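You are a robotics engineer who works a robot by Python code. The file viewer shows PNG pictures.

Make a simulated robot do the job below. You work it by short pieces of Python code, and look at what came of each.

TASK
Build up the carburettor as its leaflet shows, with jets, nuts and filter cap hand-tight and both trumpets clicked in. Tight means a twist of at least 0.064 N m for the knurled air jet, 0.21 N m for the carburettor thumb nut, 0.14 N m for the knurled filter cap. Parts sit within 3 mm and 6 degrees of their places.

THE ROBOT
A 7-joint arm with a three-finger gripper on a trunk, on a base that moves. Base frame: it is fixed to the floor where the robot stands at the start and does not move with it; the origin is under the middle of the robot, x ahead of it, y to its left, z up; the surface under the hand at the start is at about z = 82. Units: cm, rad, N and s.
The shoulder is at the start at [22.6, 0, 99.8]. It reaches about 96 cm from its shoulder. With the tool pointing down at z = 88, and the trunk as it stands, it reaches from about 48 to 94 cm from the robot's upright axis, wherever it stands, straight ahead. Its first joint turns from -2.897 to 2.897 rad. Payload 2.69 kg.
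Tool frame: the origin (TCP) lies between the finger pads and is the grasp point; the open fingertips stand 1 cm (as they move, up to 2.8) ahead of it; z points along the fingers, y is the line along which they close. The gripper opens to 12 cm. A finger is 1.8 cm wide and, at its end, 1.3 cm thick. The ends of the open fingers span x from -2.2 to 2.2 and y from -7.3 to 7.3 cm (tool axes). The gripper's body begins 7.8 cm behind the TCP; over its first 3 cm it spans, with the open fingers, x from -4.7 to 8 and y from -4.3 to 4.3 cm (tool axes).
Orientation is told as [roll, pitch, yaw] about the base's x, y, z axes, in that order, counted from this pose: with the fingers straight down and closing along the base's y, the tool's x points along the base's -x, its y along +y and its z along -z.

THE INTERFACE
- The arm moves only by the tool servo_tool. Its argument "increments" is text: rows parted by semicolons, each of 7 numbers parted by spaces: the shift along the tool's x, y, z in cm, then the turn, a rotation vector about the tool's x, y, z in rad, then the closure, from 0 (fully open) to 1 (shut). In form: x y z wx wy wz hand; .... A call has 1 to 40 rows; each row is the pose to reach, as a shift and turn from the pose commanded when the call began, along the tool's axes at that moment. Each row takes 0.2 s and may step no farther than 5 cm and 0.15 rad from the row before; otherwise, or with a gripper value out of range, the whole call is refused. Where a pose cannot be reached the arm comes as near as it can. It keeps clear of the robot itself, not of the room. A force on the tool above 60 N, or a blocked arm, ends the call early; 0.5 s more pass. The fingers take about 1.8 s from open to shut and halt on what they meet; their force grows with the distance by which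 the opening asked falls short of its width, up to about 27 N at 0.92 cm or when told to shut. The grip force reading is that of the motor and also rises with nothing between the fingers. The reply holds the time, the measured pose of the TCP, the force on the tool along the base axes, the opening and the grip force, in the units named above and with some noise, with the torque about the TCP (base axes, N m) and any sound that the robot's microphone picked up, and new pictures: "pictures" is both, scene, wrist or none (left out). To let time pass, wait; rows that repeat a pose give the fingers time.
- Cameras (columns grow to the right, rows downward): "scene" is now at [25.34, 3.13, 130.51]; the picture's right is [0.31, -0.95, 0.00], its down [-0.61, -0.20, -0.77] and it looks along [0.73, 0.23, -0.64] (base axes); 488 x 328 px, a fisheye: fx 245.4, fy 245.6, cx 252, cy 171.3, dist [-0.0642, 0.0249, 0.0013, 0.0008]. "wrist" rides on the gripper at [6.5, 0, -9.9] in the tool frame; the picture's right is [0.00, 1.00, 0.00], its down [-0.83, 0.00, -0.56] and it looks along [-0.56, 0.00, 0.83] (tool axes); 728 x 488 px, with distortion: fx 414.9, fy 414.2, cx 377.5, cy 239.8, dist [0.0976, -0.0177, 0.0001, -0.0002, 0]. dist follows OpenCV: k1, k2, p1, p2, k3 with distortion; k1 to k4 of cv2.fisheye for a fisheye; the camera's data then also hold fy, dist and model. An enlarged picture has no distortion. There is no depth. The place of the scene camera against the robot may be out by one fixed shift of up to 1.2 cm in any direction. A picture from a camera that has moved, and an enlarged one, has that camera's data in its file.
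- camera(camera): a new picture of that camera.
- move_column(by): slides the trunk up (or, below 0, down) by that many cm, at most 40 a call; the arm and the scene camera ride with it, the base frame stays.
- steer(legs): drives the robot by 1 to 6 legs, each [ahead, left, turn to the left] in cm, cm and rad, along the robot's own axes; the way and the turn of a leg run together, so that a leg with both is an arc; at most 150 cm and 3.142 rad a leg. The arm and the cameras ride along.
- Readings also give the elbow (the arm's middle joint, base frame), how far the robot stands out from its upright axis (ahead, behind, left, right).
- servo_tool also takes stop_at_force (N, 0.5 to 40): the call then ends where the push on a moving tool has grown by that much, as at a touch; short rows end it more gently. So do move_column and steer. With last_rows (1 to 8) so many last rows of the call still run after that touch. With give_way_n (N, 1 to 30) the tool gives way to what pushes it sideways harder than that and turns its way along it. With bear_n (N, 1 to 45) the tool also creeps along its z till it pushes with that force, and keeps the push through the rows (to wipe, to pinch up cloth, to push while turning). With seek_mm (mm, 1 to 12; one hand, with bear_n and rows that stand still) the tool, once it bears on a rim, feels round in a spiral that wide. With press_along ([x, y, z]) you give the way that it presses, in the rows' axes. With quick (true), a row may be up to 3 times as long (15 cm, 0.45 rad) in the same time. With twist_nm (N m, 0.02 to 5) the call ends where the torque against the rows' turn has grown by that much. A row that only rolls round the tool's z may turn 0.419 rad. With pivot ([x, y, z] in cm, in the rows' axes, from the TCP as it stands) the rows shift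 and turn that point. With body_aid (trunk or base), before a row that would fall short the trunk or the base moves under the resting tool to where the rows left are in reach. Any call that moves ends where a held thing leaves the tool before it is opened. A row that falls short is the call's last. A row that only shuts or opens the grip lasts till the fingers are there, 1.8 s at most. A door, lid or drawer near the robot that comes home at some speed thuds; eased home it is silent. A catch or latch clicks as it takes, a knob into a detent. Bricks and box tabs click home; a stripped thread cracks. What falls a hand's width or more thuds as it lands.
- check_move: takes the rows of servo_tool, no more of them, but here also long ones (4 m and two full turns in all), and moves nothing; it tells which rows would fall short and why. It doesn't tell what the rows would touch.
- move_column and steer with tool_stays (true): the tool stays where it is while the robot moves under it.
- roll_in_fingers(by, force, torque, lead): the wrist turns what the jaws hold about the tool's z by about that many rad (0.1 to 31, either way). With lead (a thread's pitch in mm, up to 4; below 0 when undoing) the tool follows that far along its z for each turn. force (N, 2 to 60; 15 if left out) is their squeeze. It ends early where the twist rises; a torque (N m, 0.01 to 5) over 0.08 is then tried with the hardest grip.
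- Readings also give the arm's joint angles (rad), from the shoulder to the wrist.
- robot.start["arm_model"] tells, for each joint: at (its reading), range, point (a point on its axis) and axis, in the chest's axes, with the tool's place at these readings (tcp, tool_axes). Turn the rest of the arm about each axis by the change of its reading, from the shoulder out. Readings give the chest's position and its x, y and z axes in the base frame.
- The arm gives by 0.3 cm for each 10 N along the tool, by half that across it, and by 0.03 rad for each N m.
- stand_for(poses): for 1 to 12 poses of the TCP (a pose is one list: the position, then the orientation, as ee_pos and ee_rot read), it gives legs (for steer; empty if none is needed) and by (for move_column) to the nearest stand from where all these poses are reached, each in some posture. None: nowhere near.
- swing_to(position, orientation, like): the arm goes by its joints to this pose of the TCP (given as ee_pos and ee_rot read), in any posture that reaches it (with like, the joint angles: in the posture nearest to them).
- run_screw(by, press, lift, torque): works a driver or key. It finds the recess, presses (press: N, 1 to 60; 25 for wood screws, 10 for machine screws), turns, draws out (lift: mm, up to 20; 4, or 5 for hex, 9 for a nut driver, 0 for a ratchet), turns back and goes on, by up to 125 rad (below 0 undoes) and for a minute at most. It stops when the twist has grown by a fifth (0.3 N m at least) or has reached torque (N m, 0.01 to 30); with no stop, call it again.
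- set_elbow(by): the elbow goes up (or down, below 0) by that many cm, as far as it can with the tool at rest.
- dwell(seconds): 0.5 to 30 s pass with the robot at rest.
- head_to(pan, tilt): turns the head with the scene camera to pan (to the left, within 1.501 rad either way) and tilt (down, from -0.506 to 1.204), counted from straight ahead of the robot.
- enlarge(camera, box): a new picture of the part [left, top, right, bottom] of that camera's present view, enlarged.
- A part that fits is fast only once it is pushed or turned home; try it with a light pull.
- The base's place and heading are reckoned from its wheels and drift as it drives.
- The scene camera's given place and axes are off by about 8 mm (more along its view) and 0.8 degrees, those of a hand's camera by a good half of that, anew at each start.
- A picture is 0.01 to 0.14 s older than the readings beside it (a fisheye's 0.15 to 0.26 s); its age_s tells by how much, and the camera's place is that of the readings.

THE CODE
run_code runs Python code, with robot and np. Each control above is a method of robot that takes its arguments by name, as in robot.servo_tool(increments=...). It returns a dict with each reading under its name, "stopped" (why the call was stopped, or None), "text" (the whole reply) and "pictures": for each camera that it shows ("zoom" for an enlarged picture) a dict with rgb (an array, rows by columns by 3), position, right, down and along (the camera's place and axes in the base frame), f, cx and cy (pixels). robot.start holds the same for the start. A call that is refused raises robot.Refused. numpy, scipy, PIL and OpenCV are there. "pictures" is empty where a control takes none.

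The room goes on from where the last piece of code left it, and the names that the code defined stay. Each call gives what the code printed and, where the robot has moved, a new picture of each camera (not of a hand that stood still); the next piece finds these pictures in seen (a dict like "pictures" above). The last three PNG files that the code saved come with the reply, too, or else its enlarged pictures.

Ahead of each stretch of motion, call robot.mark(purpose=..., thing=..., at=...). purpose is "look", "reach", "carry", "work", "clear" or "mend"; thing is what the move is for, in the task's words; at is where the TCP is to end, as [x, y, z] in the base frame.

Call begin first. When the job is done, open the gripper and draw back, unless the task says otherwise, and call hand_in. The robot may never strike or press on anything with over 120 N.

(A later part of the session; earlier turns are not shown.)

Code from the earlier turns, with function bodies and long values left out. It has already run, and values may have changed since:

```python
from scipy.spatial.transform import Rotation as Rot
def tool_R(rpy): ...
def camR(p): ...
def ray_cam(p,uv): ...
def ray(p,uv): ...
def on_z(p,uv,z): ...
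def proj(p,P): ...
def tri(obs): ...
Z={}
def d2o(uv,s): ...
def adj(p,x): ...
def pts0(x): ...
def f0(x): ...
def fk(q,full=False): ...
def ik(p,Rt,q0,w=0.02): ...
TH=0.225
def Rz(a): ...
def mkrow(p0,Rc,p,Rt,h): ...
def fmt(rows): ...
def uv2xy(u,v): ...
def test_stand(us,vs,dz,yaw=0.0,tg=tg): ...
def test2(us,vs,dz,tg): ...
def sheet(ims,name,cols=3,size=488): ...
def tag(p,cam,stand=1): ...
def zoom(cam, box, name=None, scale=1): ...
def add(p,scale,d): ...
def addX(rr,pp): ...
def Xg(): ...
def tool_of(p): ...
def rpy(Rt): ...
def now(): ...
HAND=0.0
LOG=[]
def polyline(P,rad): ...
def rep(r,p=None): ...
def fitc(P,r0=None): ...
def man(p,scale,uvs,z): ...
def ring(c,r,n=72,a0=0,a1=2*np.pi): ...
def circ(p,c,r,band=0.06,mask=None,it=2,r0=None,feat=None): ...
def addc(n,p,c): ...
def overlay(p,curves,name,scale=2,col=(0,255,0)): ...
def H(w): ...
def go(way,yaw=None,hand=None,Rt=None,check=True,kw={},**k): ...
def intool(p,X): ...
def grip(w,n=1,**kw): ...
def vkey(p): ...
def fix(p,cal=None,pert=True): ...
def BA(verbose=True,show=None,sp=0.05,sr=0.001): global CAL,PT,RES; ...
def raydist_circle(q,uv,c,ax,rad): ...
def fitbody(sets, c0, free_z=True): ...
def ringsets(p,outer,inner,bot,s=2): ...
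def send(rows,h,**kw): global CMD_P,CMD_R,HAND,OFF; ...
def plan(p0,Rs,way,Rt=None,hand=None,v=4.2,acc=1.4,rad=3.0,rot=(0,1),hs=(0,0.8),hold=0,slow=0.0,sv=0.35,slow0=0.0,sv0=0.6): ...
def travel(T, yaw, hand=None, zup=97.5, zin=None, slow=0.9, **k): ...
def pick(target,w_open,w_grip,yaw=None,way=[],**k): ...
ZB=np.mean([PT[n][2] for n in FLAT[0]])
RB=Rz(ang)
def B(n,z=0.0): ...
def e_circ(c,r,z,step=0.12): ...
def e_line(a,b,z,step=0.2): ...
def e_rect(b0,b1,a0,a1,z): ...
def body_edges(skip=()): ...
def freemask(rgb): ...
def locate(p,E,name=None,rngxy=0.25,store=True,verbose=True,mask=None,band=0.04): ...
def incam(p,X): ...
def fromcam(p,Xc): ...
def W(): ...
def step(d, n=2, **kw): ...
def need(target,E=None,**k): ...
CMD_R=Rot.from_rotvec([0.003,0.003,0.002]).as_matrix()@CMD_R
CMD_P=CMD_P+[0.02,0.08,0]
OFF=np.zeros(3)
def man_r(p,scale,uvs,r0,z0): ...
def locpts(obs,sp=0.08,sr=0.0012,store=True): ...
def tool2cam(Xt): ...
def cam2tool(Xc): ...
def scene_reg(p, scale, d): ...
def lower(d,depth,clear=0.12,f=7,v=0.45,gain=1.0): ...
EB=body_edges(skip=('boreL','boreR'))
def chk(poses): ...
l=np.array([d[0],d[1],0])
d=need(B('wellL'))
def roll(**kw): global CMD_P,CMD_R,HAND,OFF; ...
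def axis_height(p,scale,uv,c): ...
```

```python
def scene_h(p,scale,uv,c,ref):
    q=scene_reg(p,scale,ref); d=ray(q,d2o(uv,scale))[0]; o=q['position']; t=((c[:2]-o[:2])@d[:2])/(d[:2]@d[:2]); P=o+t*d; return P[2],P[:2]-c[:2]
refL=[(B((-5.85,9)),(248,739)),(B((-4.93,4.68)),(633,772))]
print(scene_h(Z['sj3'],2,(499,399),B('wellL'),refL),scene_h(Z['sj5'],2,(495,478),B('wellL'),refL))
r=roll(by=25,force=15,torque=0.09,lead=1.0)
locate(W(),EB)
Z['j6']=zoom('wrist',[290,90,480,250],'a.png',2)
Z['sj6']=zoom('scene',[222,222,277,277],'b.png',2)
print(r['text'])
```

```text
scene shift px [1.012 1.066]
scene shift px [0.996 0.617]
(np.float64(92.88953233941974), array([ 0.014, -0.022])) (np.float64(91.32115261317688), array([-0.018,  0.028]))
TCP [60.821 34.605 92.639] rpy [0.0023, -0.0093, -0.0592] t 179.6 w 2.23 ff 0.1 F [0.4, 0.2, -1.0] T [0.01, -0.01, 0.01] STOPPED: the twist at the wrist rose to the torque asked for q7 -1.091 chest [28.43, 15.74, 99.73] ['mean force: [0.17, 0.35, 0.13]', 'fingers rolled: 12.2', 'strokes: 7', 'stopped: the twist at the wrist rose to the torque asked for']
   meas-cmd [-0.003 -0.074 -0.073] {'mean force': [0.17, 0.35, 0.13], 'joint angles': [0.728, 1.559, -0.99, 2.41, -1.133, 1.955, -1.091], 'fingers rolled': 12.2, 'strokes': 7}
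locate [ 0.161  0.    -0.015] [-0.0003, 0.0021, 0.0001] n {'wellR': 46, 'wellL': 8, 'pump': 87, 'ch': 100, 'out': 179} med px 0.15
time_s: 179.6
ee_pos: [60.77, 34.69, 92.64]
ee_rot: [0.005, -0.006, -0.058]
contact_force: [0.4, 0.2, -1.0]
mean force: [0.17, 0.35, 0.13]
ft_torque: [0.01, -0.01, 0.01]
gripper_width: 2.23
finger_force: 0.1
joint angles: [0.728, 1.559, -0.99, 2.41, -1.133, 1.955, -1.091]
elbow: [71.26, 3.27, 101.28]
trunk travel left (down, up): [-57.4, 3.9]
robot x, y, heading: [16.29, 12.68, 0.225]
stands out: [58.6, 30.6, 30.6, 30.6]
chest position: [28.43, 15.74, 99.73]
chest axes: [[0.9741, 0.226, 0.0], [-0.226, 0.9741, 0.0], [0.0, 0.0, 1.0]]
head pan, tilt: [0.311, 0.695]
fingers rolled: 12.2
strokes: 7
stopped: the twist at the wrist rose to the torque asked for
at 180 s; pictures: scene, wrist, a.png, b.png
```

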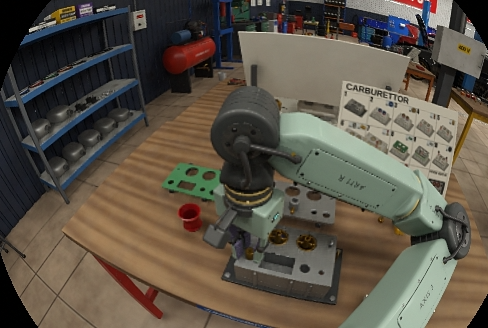

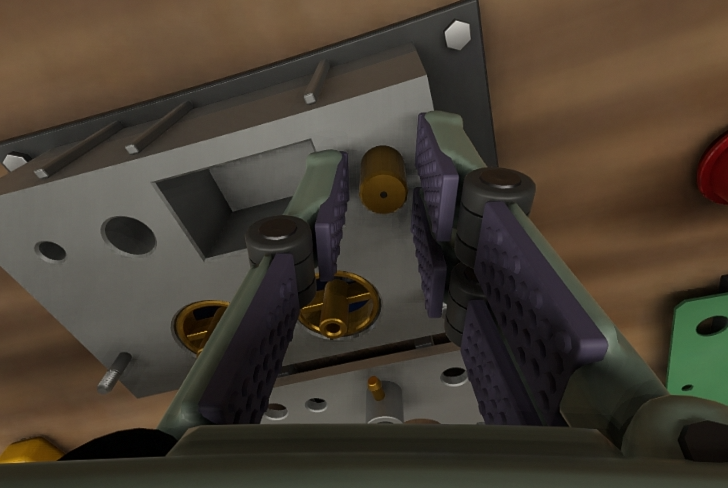

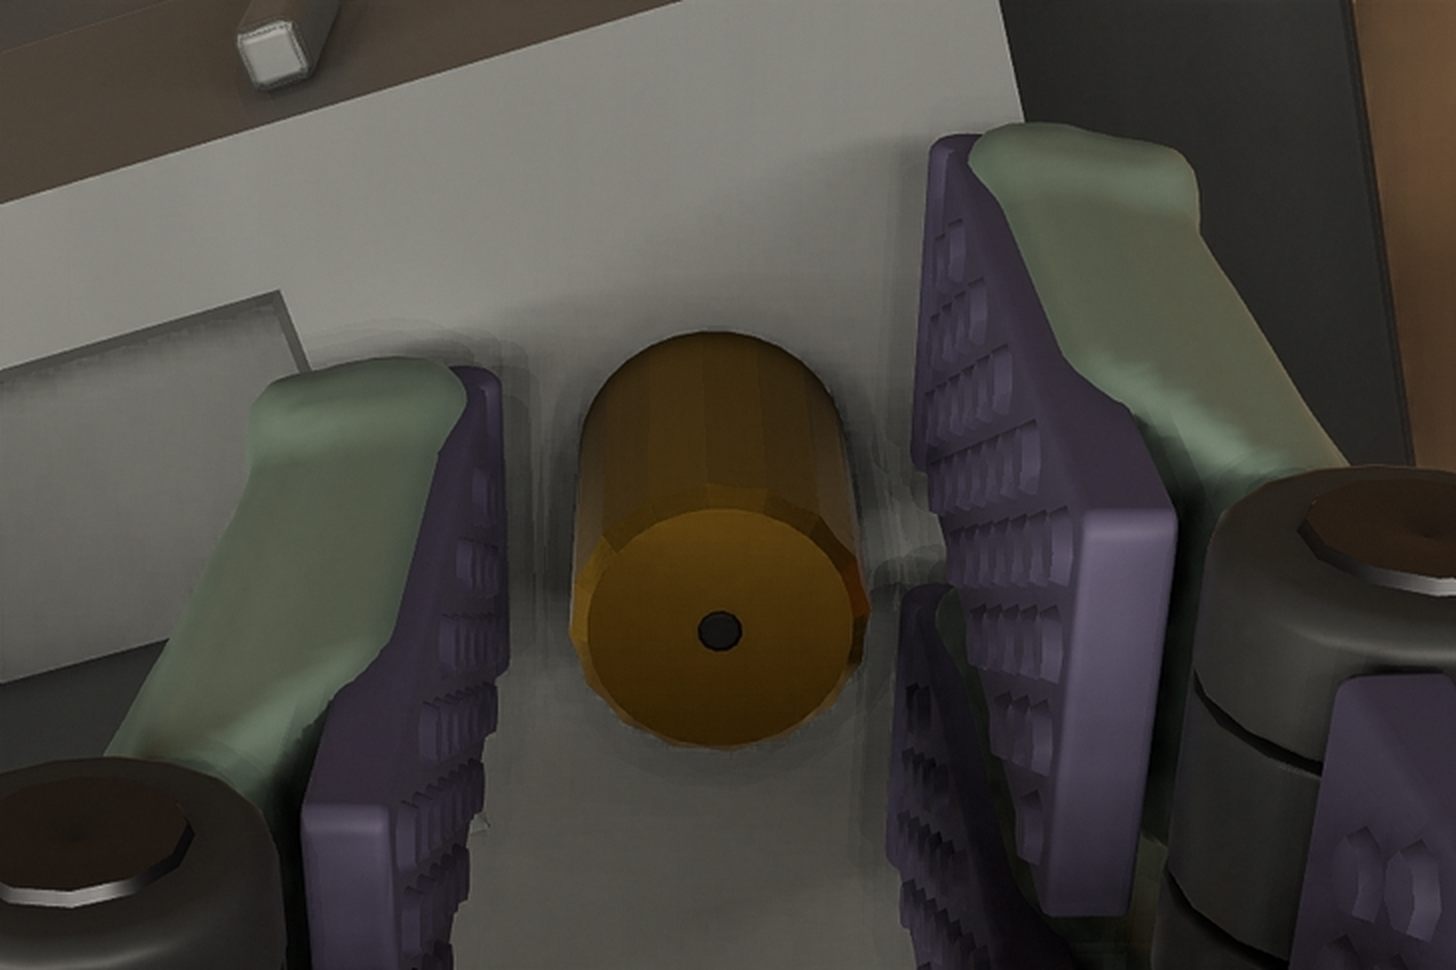

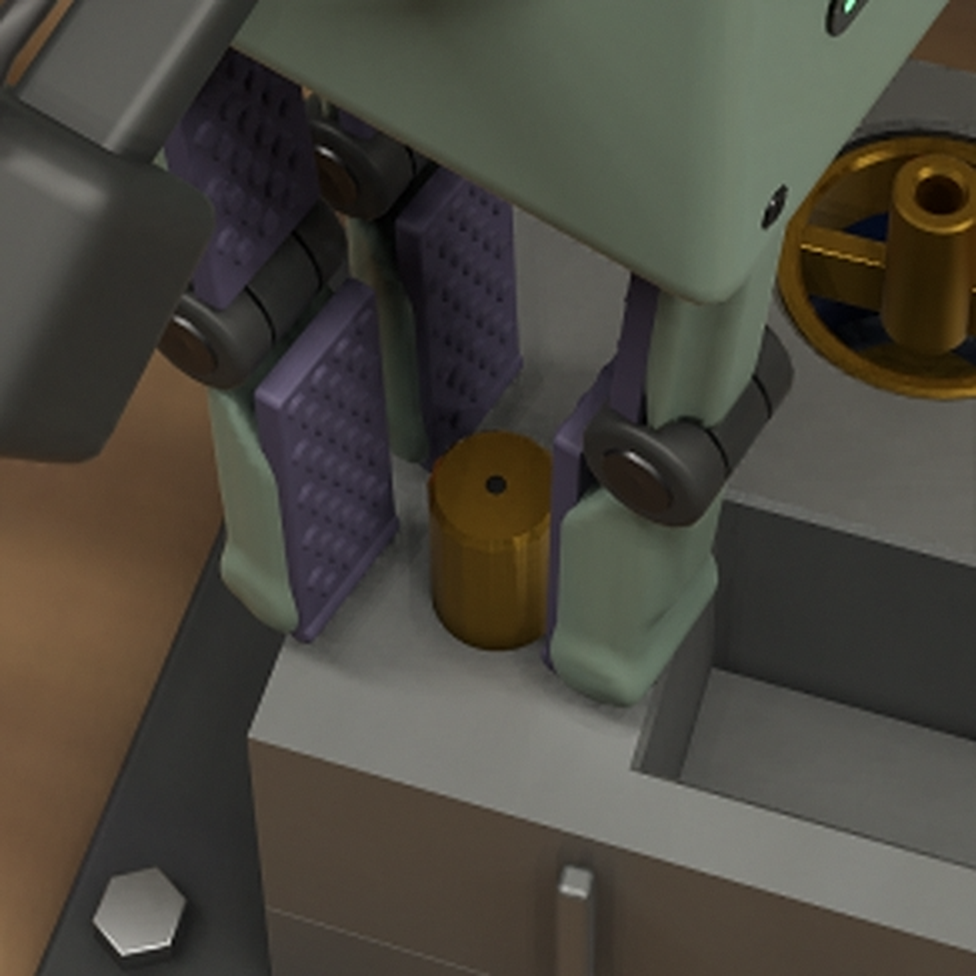

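```python
print('wrist',axis_height(Z['j6'],2,(720,631),B('wellL')),'scene',scene_h(Z['sj6'],2,(496,485),B('wellL'),[(B((-5.85,9)),(248,736)),(B((-4.93,4.68)),(632,769))]))
for zz in (0,0.1,0.2):
    uv=(proj(fix(Z['j6']),ring(B('wellL',zz),0.8))+.5)*2-.5; print(zz,uv[uv[:,1].argmin()])
print(man(Z['j6'],2,[(569,625),(870,615),(720,484),(720,751)],91.0))
T=np.r_[PT['jet2'][:2],89.3]-tool_R([0,0,TH-0.8])@np.array([0.03,-0.035,0])+[-0.15,0,0]
rows,h=plan(CMD_P,CMD_R,[[CMD_P[0],CMD_P[1],96],[T[0],T[1],95.5],T],tool_R([0,0,TH-0.8]),H(2.8))
print(robot.check_move(increments=fmt(rows)))
q=np.array(r['joint angles'])
for n in (0.0,):
    p=RB.T@(T-[28.43,15.74,99.75]); 
    print(fk(q,True)[2][3])
```

```text
scene shift px [0.787 0.24 ]
wrist (np.float64(91.13834866664669), array([-0.   , -0.001])) scene (np.float64(91.11198426552659), array([-0.01 ,  0.016]))
0 [713.288 328.141]
0.1 [713.59  334.558]
0.2 [713.895 341.049]
(array([60.895, 34.624, 91.   ]), np.float64(0.7924587700916907), np.float64(0.002825293819204988))
{'stopped': None, 'text': 'every row is in reach', 'every row is in reach': '', 'pictures': {}}
[ 38.846 -21.768   1.508]
at 180 s; pictures: scene, wrist
```

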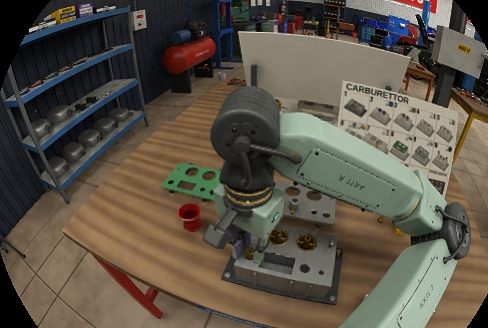

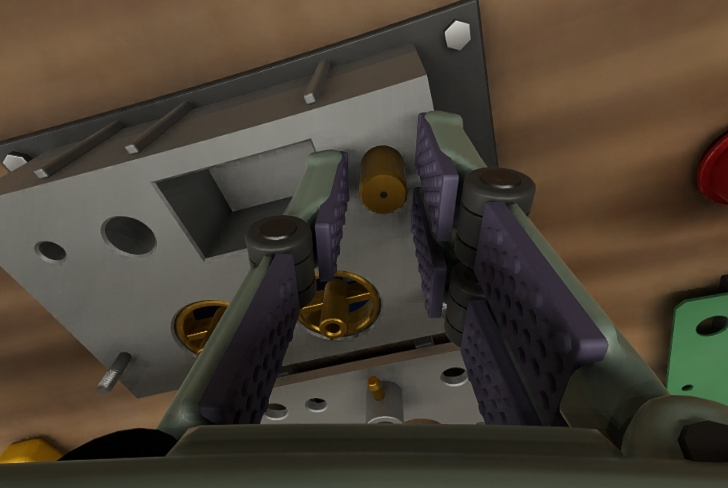

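```python
VX=np.array([0.03,-0.035,0]); yaw=TH-0.8
robot.mark(purpose='reach', thing='knurled air jet', at=T.tolist())
r=travel(T,yaw,H(2.8),zup=96,zin=95.5,rad=2); print(r['elbow'])
Z['j7']=zoom('wrist',[290,70,480,230],'a.png',2)
```

```text
TCP [67.932 -5.475 89.021] rpy [0.0101, -0.008, -0.5734] t 183.5 w 2.76 ff 0.0 F [0.1, -1.2, -0.9] T [0.01, 0.01, -0.01] q7 -2.149 chest [28.43, 15.75, 99.83] ["joints allow a turn about the tool's z of: [1.047, -0.873]"]
   meas-cmd [ 0.087 -0.159 -0.279] [0.0042, -0.0122, 0.0017] q [2.025, 1.766, -1.304, 2.175, -1.257, 1.662, -2.149]
[33.67, -17.02, 107.75]
at 183 s; pictures: scene, wrist, a.png
```

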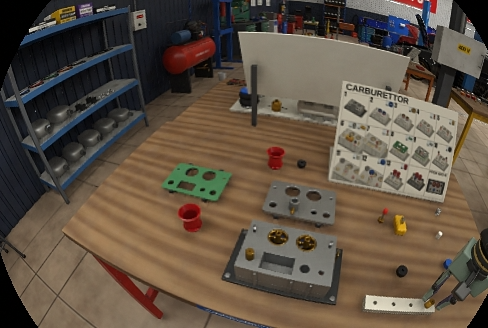

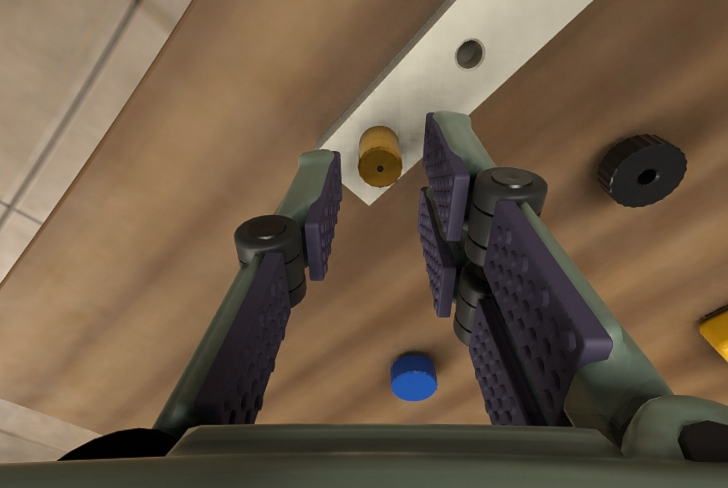

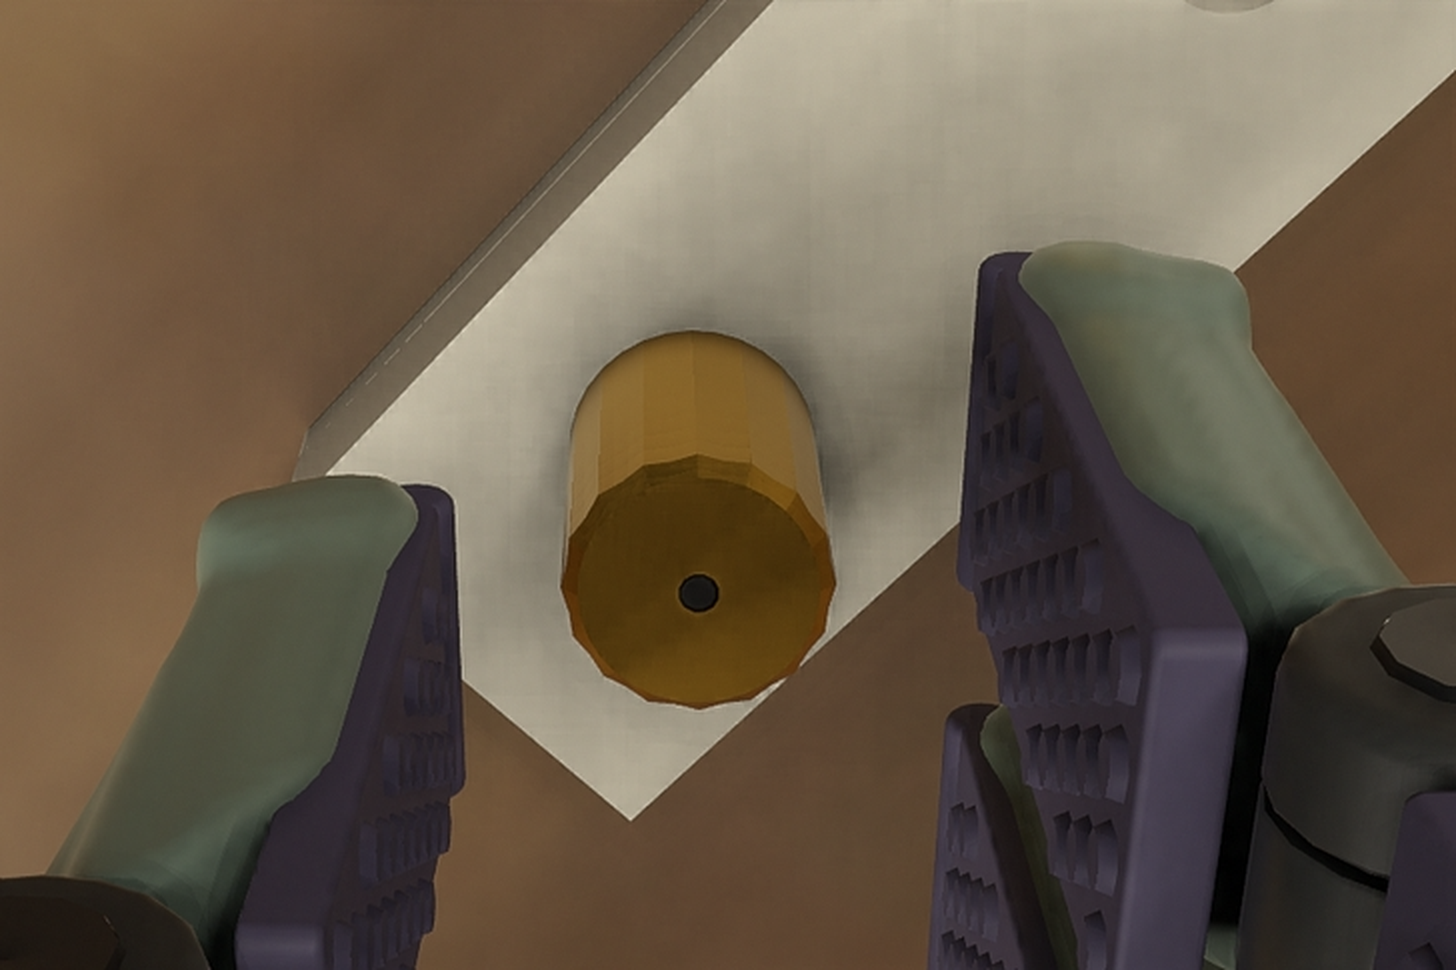

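```python
def resync(a=1.0):
    global CMD_P,CMD_R,OFF
    p,Rt=now(); CMD_P=CMD_P+a*(p-CMD_P); CMD_R=Rot.from_rotvec(a*Rot.from_matrix(Rt@CMD_R.T).as_rotvec()).as_matrix()@CMD_R; OFF=p-CMD_P
resync(); OFF0=np.zeros(3)
w=W(); top,e=man_r(Z['j7'],2,[(560,585),(836,585),(698,455),(698,710)],0.79,85.8); print(top)
top=on_z(fix(Z['j7']),d2o((698,593),2),(85.9+top[2]+0.1)/2)
T=top-tool_R([0,0,yaw])@(VX+[0,0,1.45]); print(T-CMD_P)
robot.mark(purpose='reach', thing='knurled air jet', at=T.tolist())
r=pick(T,2.5,0.9,yaw=yaw,v=1.0)
Z['j8']=zoom('wrist',[290,90,480,250],'a.png',2)
```

```text
[67.701 -5.388 85.819]
[-0.188  0.098 -1.662]
TCP [67.879 -5.398 87.355] rpy [-0.0053, 0.0063, -0.5736] t 185.4 w 1.50 ff 14.5 F [0.3, -0.3, -0.2] T [-0.05, 0.01, 0.01] q7 -2.14 chest [28.43, 15.74, 99.83] ['mean force: [0.18, -0.02, 0.09]', "joints allow a turn about the tool's z of: [1.222, -0.873]"]
   meas-cmd [ 0.135 -0.021 -0.004] [-0.001, 0.0082, 0.0014] q [2.016, 1.754, -1.342, 2.185, -1.285, 1.655, -2.14]
at 185 s; pictures: scene, wrist, a.png
```

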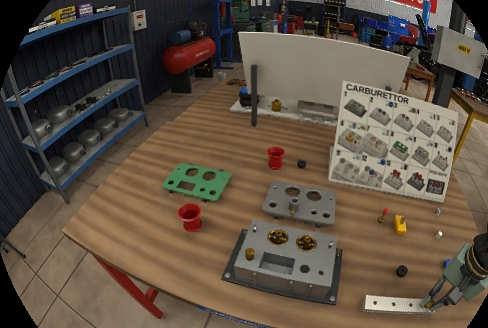

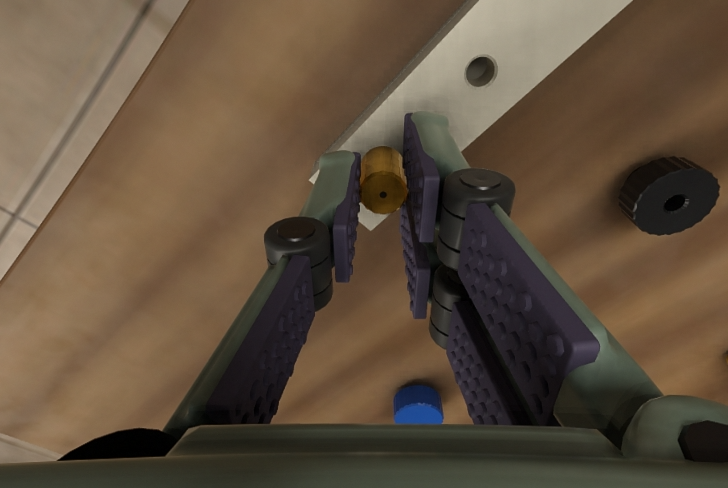

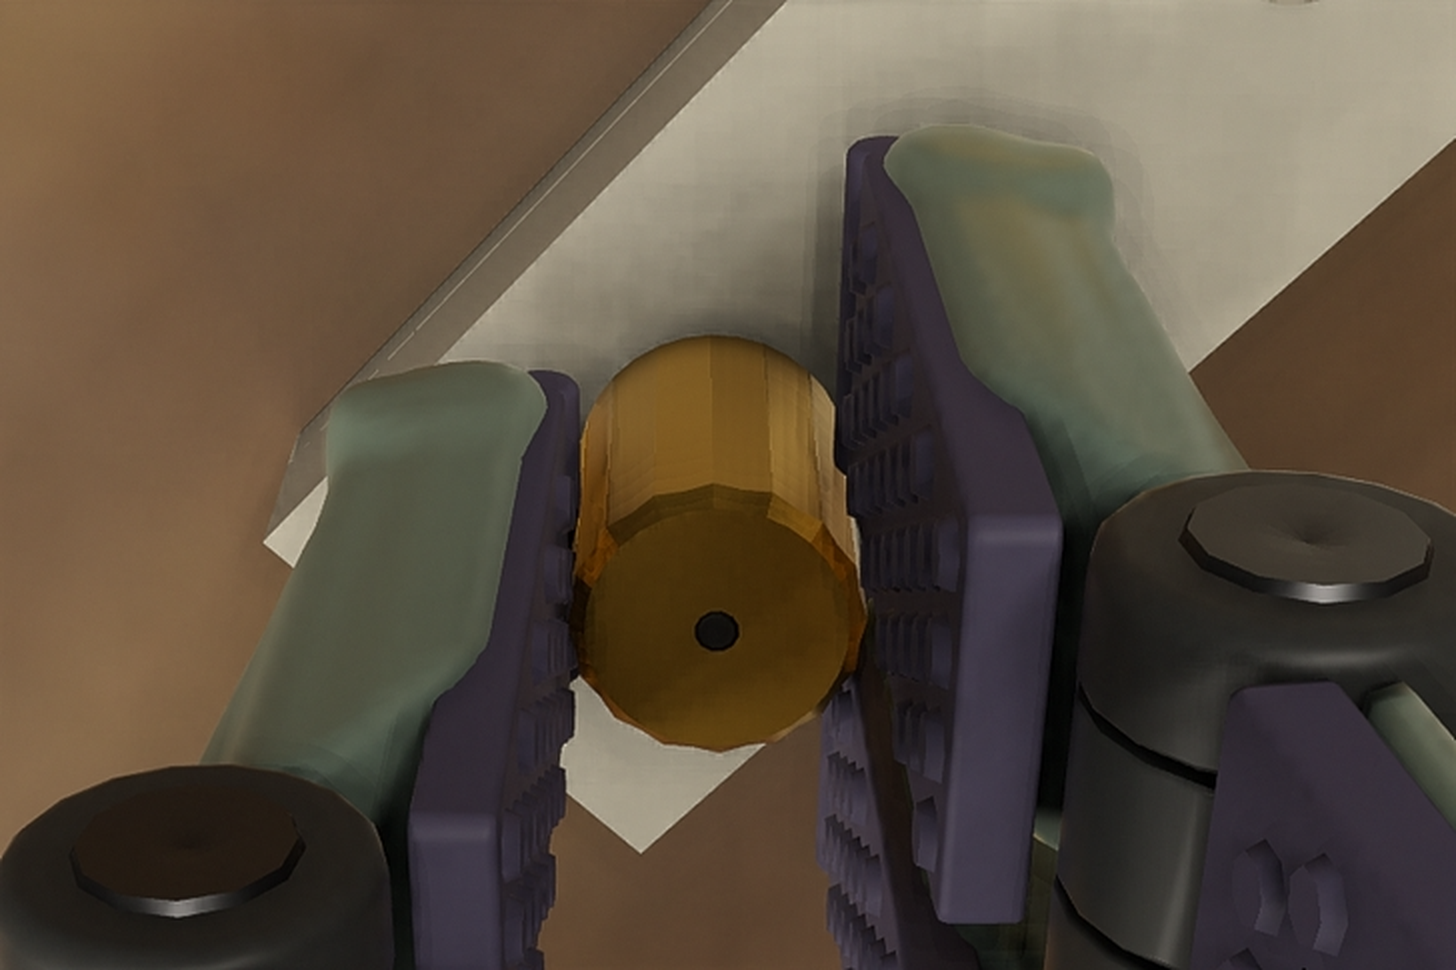

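```python
resync(0.55)
top=on_z(fix(Z['j8']),d2o((716,631),2),85.9); TOPC=incam(Z['j8'],top); AXC=camR(fix(Z['j8'])).T@np.array([0,0,-1.]); print(cam2tool(TOPC))
HC=TOPC+2.17*AXC
yaw=TH-0.3; T=B('wellR',1.3)-tool_R([0,0,yaw])@cam2tool(HC)
robot.mark(purpose='carry', thing='knurled air jet', at=T.tolist())
r=travel(T,yaw,zup=96.5,zin=96.5,slow0=1.0,sv0=0.7,rad=2)
EB=body_edges(skip=('boreL','boreR','wellL'))
d=need(B('wellR'))
Z['j9']=zoom('wrist',[290,90,480,250],'a.png',1)
if np.hypot(*d[:2])<0.25:
    l=np.array([d[0],d[1],0])
    r=go([CMD_P+l+[0,0,-0.35],CMD_P+l+[0,0,d[2]+0.1]],v=0.2,acc=0.3,rad=0.03,kw=dict(stop_at_force=4))
    d=need(B('wellR'))
    Z['j10']=zoom('wrist',[290,90,480,250],'b.png',1)
```

```text
[ 0.104 -0.007  1.456]
TCP [64.053 21.638 93.912] rpy [0.0033, 0.0023, -0.0734] t 188.7 w 1.50 ff 15.1 F [0.4, 0.1, -0.6] T [0.02, 0.01, -0.02] q7 -1.773 chest [28.45, 15.72, 99.99] ["joints allow a turn about the tool's z of: [0.0, -1.396]"]
   meas-cmd [-0.042  0.259  0.069] [0.0034, 0.002, 0.0016] q [1.48, 1.936, -1.051, 2.44, -0.942, 1.593, -1.773]
locate [ 0.088 -0.087  0.003] [-0.001, -0.0002, -0.0004] n {'wellR': 22, 'pump': 41, 'ch': 142, 'out': 117} med px 0.13
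need [-0.041 -0.167 -1.374]
TCP [64.043 21.384 92.912] rpy [0.0023, 0.0023, -0.0725] t 190.7 w 1.50 ff 14.8 F [-0.4, 0.4, 0.2] T [-0.01, -0.03, -0.01] STOPPED: stopped in row 7: the force on the tool changed by as much as was asked; the commanded pose now lies on the row's line, as far along as the tool got q7 -1.772 chest [28.44, 15.73, 99.99] ["joints allow a turn about the tool's z of: [0.175, -1.396]", "stopped in row 7: the force on the tool changed by as much as was asked; the commanded pose now lies on the row's line, as far along as the tool got"]
   meas-cmd [-0.011  0.172  0.067] [0.0024, 0.0021, 0.0025] q [1.484, 1.923, -1.072, 2.457, -0.965, 1.583, -1.772]
locate [0.056 0.025 0.057] [-0.0009, -0.001, -0.0012] n {'wellR': 10, 'pump': 47, 'ch': 112, 'out': 121} med px 0.18
need [-0.01  -0.018 -0.432]
at 191 s; pictures: scene, wrist, a.png, b.png
```

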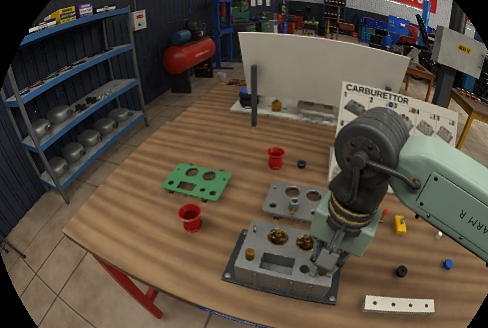

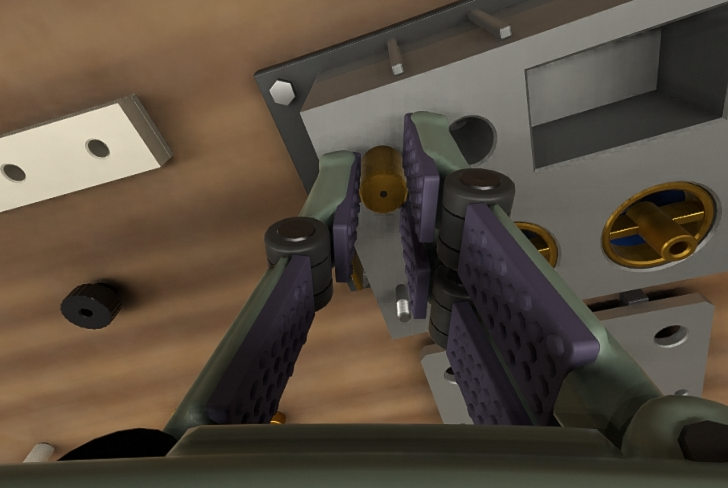

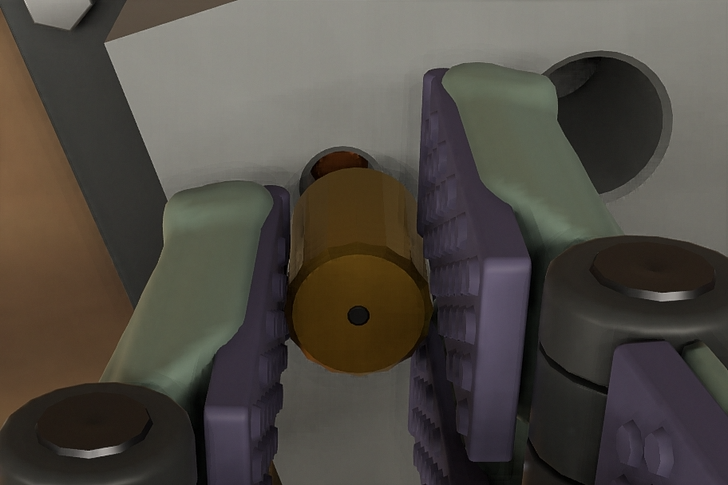

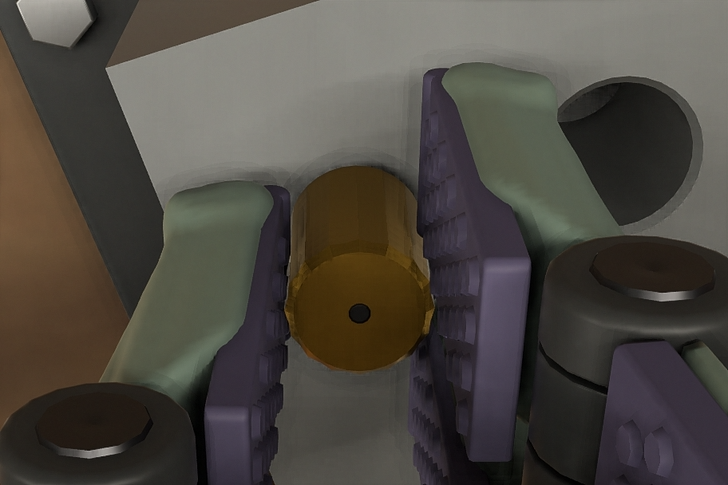

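```python
robot.mark(purpose='work', thing='knurled air jet', at=(now()[0]-[0,0,0.35]).tolist())
r=roll(by=26,force=15,torque=0.09,lead=1.1); resync(0.7); print(r['elbow'])
locate(W(),EB)
Z['j11']=zoom('wrist',[290,90,480,250],'a.png',2)
Z['sj11']=zoom('scene',[300,235,350,285],'b.png',2)
```

```text
TCP [64.099 21.443 92.783] rpy [-0.0027, -0.0114, 0.1002] t 252.9 w 2.29 ff 0.1 F [0.8, -1.1, 0.2] T [-0.01, -0.02, -0.01] q7 -1.731 chest [28.45, 15.75, 99.7] ['mean force: [0.0, -0.22, -0.02]', 'fingers rolled: 7.156', 'strokes: 9']
   meas-cmd [0.045 0.231 0.067] {'mean force': [0.0, -0.22, -0.02], 'joint angles': [1.274, 1.593, -0.969, 2.463, -1.077, 1.916, -1.731], 'fingers rolled': 7.156, 'strokes': 9}
[58.51, -11.65, 102.53]
locate [ 0.057  0.027 -0.006] [-0.002, 0.0003, -0.0013] n {'wellR': 11, 'pump': 30, 'ch': 123, 'out': 137} med px 0.14
at 253 s; pictures: scene, wrist, a.png, b.png
```

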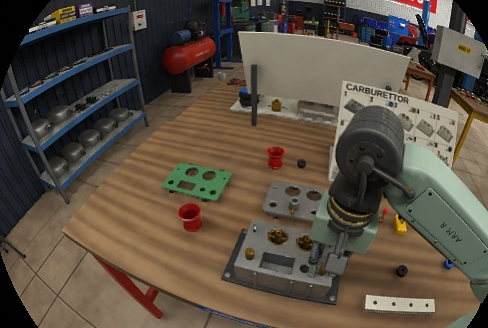

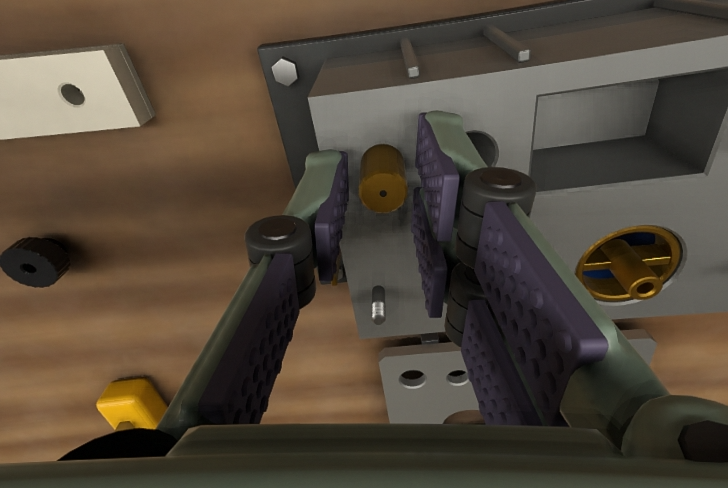

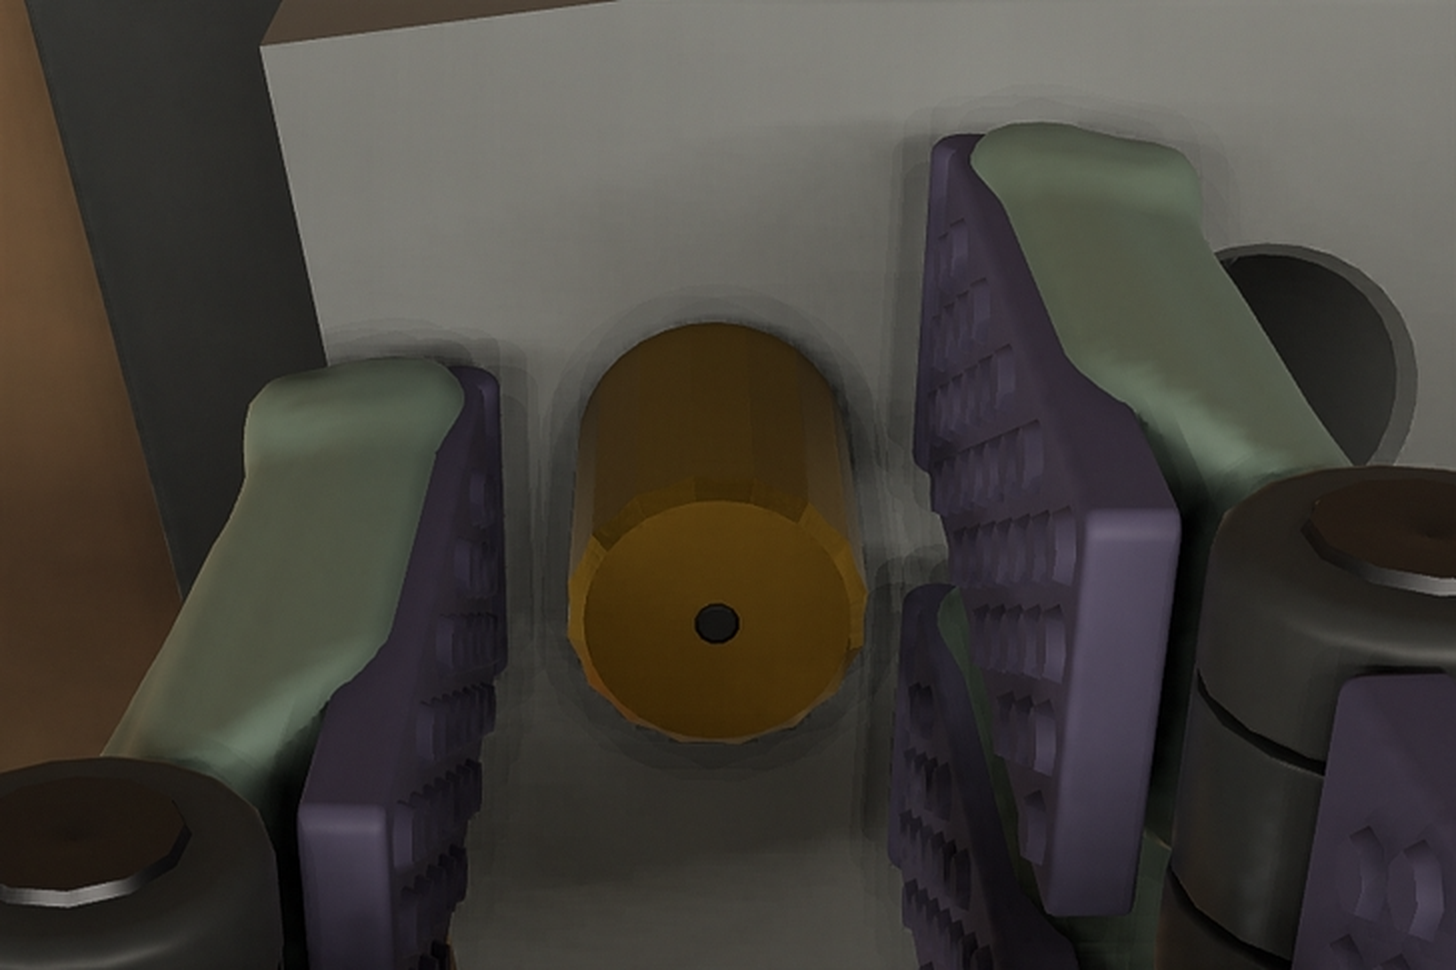

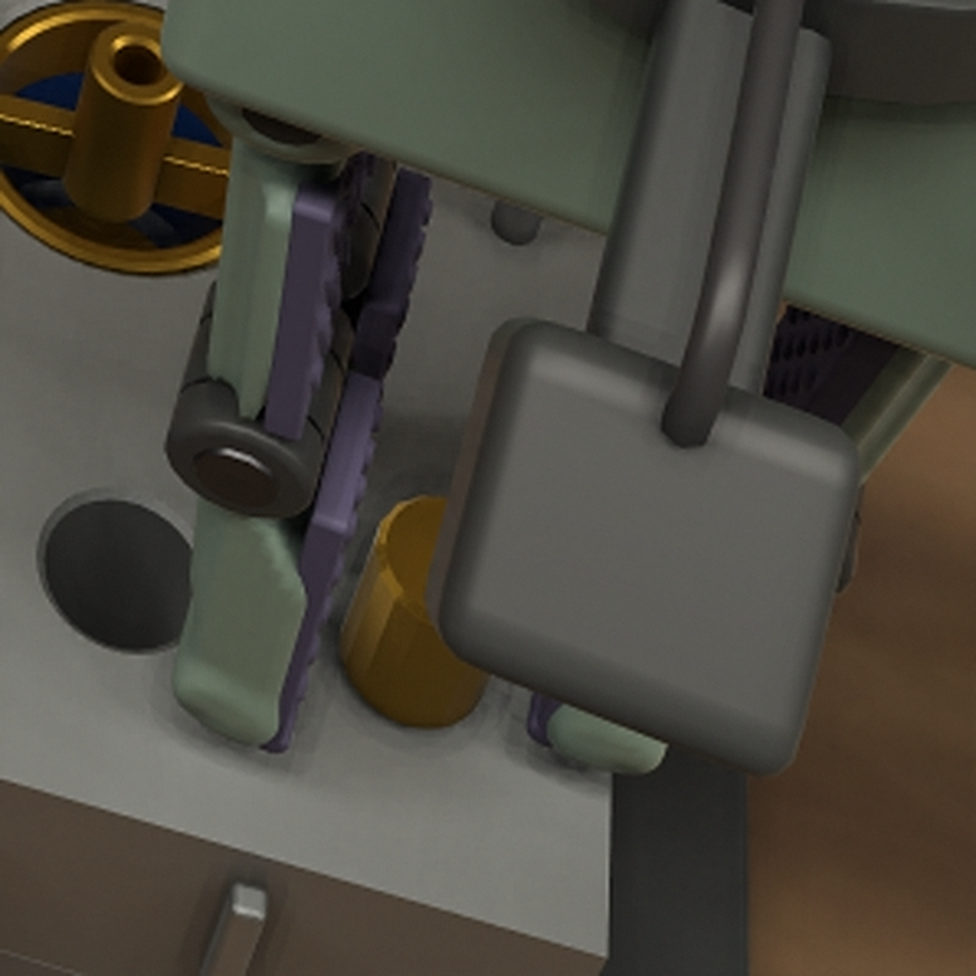

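```python
print(r['text'].split('head pan')[1])
print('top',axis_height(Z['j11'],2,(717,623),B('wellR')), cam2tool(incam(Z['j11'],B('wellR',2.4))))
for a0,a1 in [(-0.9,2.5),(-0.9,4.2)]:
    seq=list(np.linspace(0,a0,4)[1:])+list(np.linspace(a0,a1,14)[1:])+list(np.linspace(a1,a0,14)[1:])
    print(a0,a1,robot.check_move(increments=fmt([[0,0,0,0,0,a,HAND] for a in seq]))['text'])
```

```text
, tilt: [0.311, 0.695]
fingers rolled: 7.156
strokes: 9
top (np.float64(91.35071650098062), array([-0.004,  0.025])) [ 0.168 -0.029  1.454]
-0.9 2.5 every row is in reach
-0.9 4.2 every row is in reach
at 253 s; pictures: scene, wrist
```

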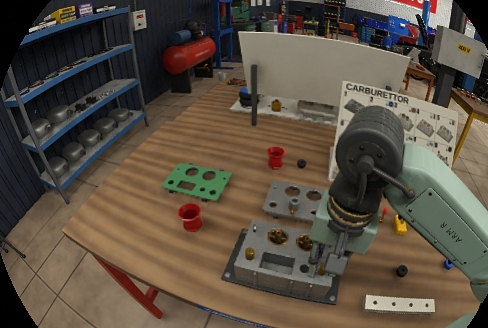

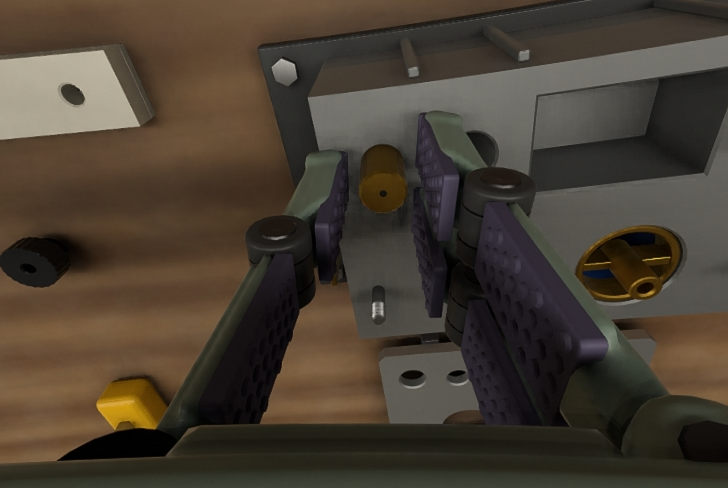

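```python
def turn_rows(a,dz=0.0,h=None,stepmax=0.40,shift=(0,0),ease=True):
    n=int(np.ceil(abs(a)/stepmax))+ (1 if ease else 0); w=np.ones(n)
    if ease and n>2: w[0]=w[-1]=0.5
    f=np.cumsum(w)/w.sum(); h=HAND if h is None else h
    return [np.r_[shift[0]*x,shift[1]*x,dz*x,0,0,a*x,h] for x in f]
def stroke(a,w_grip,w_open,lead,twist):
    rows=[np.r_[np.zeros(6),H(w_grip)]]+turn_rows(a,lead*0.1*a/(2*np.pi),H(w_grip))
    rows.append(np.r_[rows[-1][:6],H(w_open)])
    r=send(rows,H(w_open),twist_nm=twist)
    return r
yaw=rpy(CMD_R)[2]+0.75
ctr=fromcam(W(),tool2cam([0.06,-0.035,1.45])); dl=B('wellR',2.43)-ctr; print(dl)
r=go([CMD_P+[dl[0],dl[1],0.0]],yaw=yaw,hand=H(2.4),v=0.03,acc=0.03,check=False)
locate(W(),EB); print(cam2tool(incam(W(),B('wellR',2.43))))
r=stroke(5.0,1.2,2.4,1.25,0.1); print(r['elbow'])
locate(W(),EB); print(cam2tool(incam(W(),B('wellR',2.33))))
Z['j12']=zoom('wrist',[290,90,480,250],'a.png',1)
```

```text
[-0.108 -0.005  0.025]
TCP [63.893 21.525 92.663] rpy [-0.0003, -0.0009, 0.8491] t 255.0 w 2.29 ff 0.1 F [-0.1, -0.4, -0.4] T [-0.01, 0.0, -0.01] q7 -2.581 chest [28.56, 15.75, 100.21] ["joints allow a turn about the tool's z of: [0.873, -0.524]"]
   meas-cmd [-0.084  0.156 -0.1  ] [0.0005, -0.0009, -0.0011] q [1.381, 1.745, -1.042, 2.468, -1.042, 1.744, -2.581]
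locate [ 0.128 -0.073  0.018] [-0.0002, -0.0008, 0.0003] n {'wellR': 11, 'pump': 2, 'ch': 44, 'out': 193} med px 0.09
[ 0.063 -0.021  1.335]
TCP [63.651 21.499 92.584] rpy [-0.0026, -0.0012, 2.1361] t 258.8 w 2.30 ff 0.0 F [0.9, -0.3, -0.1] T [0.0, 0.0, -0.02] q7 2.318 chest [28.6, 15.72, 99.92] ["joints allow a turn about the tool's z of: [0.175, -5.585]"]
   meas-cmd [-0.326  0.13  -0.079] [0.0024, -0.0016, 0.0028] q [1.477, 1.911, -1.075, 2.47, -0.981, 1.587, 2.318]
[51.6, -12.91, 113.64]
locate [ 0.066 -0.129  0.063] [-0.0007, -0.0031, -0.0003] n {'wellR': 11, 'pump': 41, 'ch': 86, 'out': 208} med px 0.11
[ 0.113 -0.222  1.387]
at 259 s; pictures: scene, wrist, a.png
```

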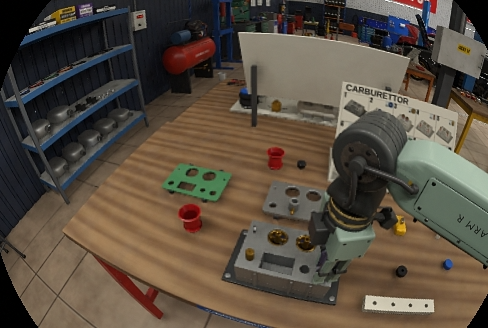

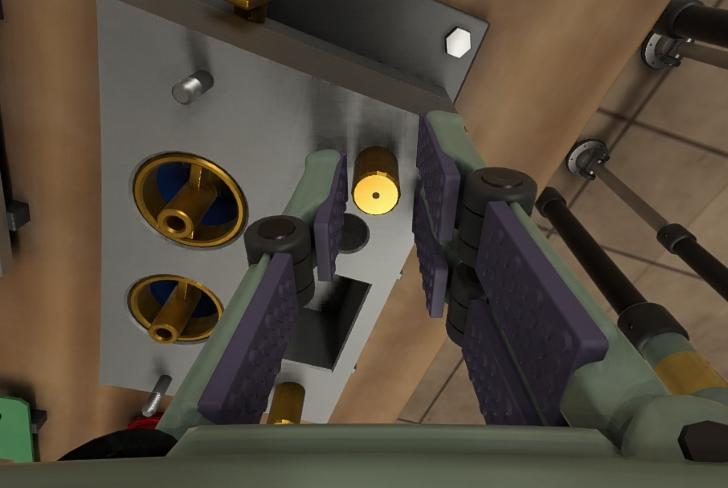

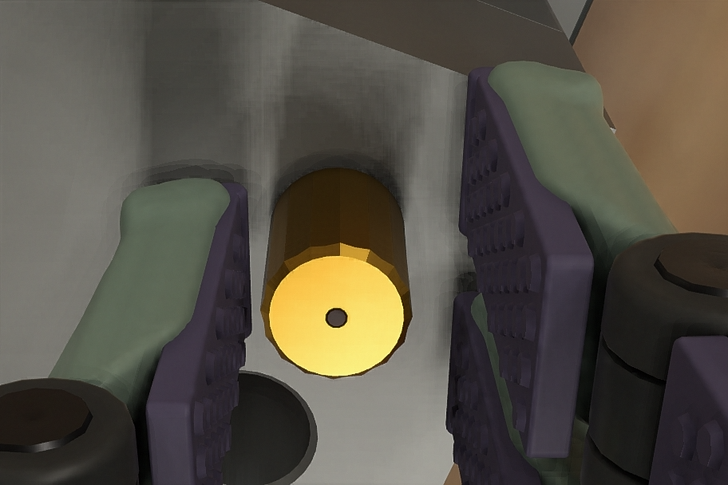

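```python
print('top',axis_height(Z['j12'],1,(336.5,317.5),B('wellR')))
r=send(turn_rows(-5.0),HAND)
locate(W(),EB); e=cam2tool(incam(W(),B('wellR',2.33))); print(e)
Z['j13']=zoom('wrist',[290,90,480,250],'a.png',1)
```

```text
top (np.float64(91.24948528064722), array([0.006, 0.004]))
TCP [63.839 21.56  92.493] rpy [0.0007, -0.001, 0.8486] t 262.2 w 2.30 ff 0.1 F [-0.4, 0.0, -0.5] T [0.02, 0.03, -0.04] q7 -2.566 chest [28.44, 15.65, 100.04] ["joints allow a turn about the tool's z of: [1.047, -0.524]"]
   meas-cmd [-0.139  0.19  -0.17 ] [0.0012, -0.0001, -0.0016] q [1.365, 1.724, -1.033, 2.468, -1.047, 1.766, -2.566]
locate [ 0.124 -0.019  0.137] [-0.001, -0.002, 0.0019] n {'wellR': 10, 'ch': 41, 'out': 185} med px 0.09
[ 0.092 -0.118  1.386]
at 262 s; pictures: scene, wrist, a.png
```

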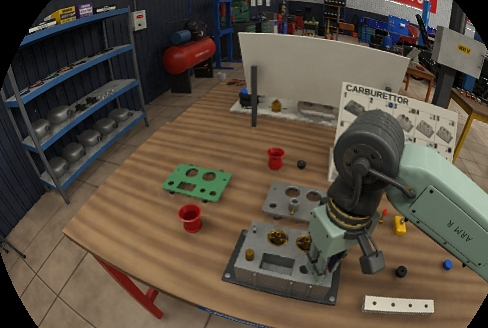

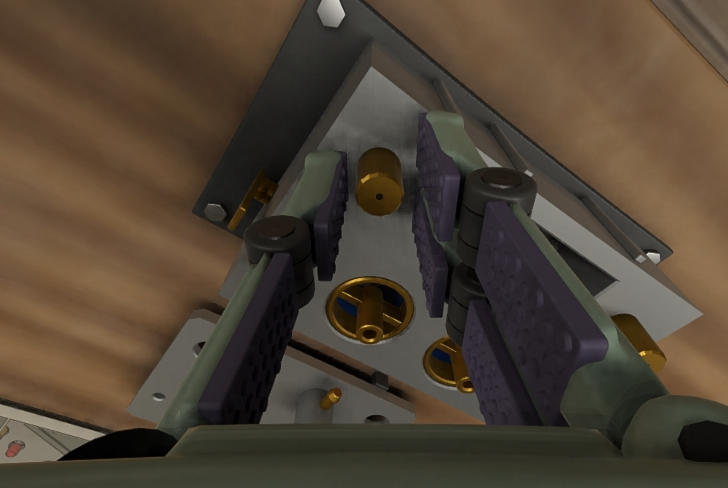

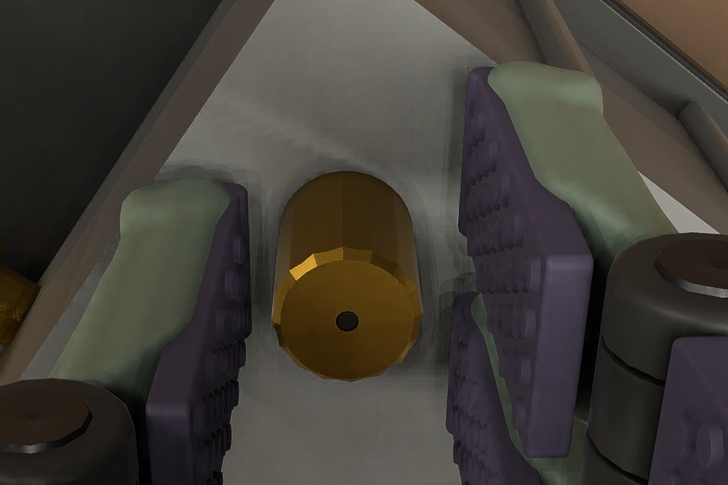

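```python
sh=CMD_R.T@np.array([0.09,-0.05,0])
rows=[np.r_[sh,0,0,0,H(1.2)]]+[np.r_[x[:3]+sh,x[3:]] for x in turn_rows(5.1,0.10,H(1.2))]; rows.append(np.r_[rows[-1][:6],H(2.4)])
r=send(rows,H(2.4),twist_nm=0.1)
if not r['stopped']:
    r=send(turn_rows(-4.0),HAND)
    locate(W(),EB); print(cam2tool(incam(W(),B('wellR',2.23))))
    r=roll(by=6,force=15,torque=0.09,lead=1.25); resync(0.6); print(r['elbow'])
locate(W(),EB)
Z['j14']=zoom('wrist',[290,90,480,250],'a.png',2)
```

```text
TCP [63.944 21.392 92.61 ] rpy [0.003, -0.0005, 2.0283] t 265.8 w 2.30 ff 0.1 F [-0.3, -0.6, 0.4] T [-0.02, 0.01, 0.02] q7 2.419 chest [28.58, 15.73, 99.93] ["joints allow a turn about the tool's z of: [0.175, -5.585]"]
   meas-cmd [-0.124  0.073  0.047] [-0.0009, 0.0029, -0.0051] q [1.475, 1.915, -1.086, 2.461, -0.979, 1.588, 2.419]
TCP [64.185 21.39  92.597] rpy [0.001, -0.0016, -0.245] t 268.4 w 2.30 ff 0.1 F [0.0, -0.8, 0.0] T [-0.03, 0.04, 0.01] q7 -1.496 chest [28.58, 15.72, 99.96] ["joints allow a turn about the tool's z of: [0.873, -1.571]"]
   meas-cmd [0.117 0.071 0.034] [0.0006, -0.0018, 0.0048] q [1.389, 1.761, -1.045, 2.466, -1.037, 1.73, -1.496]
locate [-0.01   0.003 -0.045] [-0.0029, -0.0005, -0.0016] n {'wellR': 11, 'pump': 42, 'ch': 86, 'out': 108} med px 0.12
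[ 0.179 -0.003  1.411]
TCP [64.048 21.47  92.498] rpy [0.002, -0.0017, -0.0542] t 291.2 w 2.36 ff 0.0 F [0.6, 0.3, -1.2] T [0.02, 0.01, -0.01] STOPPED: the twist at the wrist rose to the torque asked for q7 -1.623 chest [28.56, 15.72, 99.96] ['mean force: [0.14, 0.08, -0.17]', 'fingers rolled: 1.606', 'strokes: 4', 'stopped: the twist at the wrist rose to the torque asked for']
   meas-cmd [-0.019  0.151  0.034] {'mean force': [0.14, 0.08, -0.17], 'joint angles': [1.326, 1.655, -1.014, 2.468, -1.07, 1.834, -1.623], 'fingers rolled': 1.606, 'strokes': 4}
[57.18, -12.48, 104.88]
locate [ 0.07  -0.029 -0.057] [-0.0029, -0.0001, -0.0017] n {'wellR': 5, 'pump': 32, 'ch': 109, 'out': 128} med px 0.16
at 291 s; pictures: scene, wrist, a.png
```

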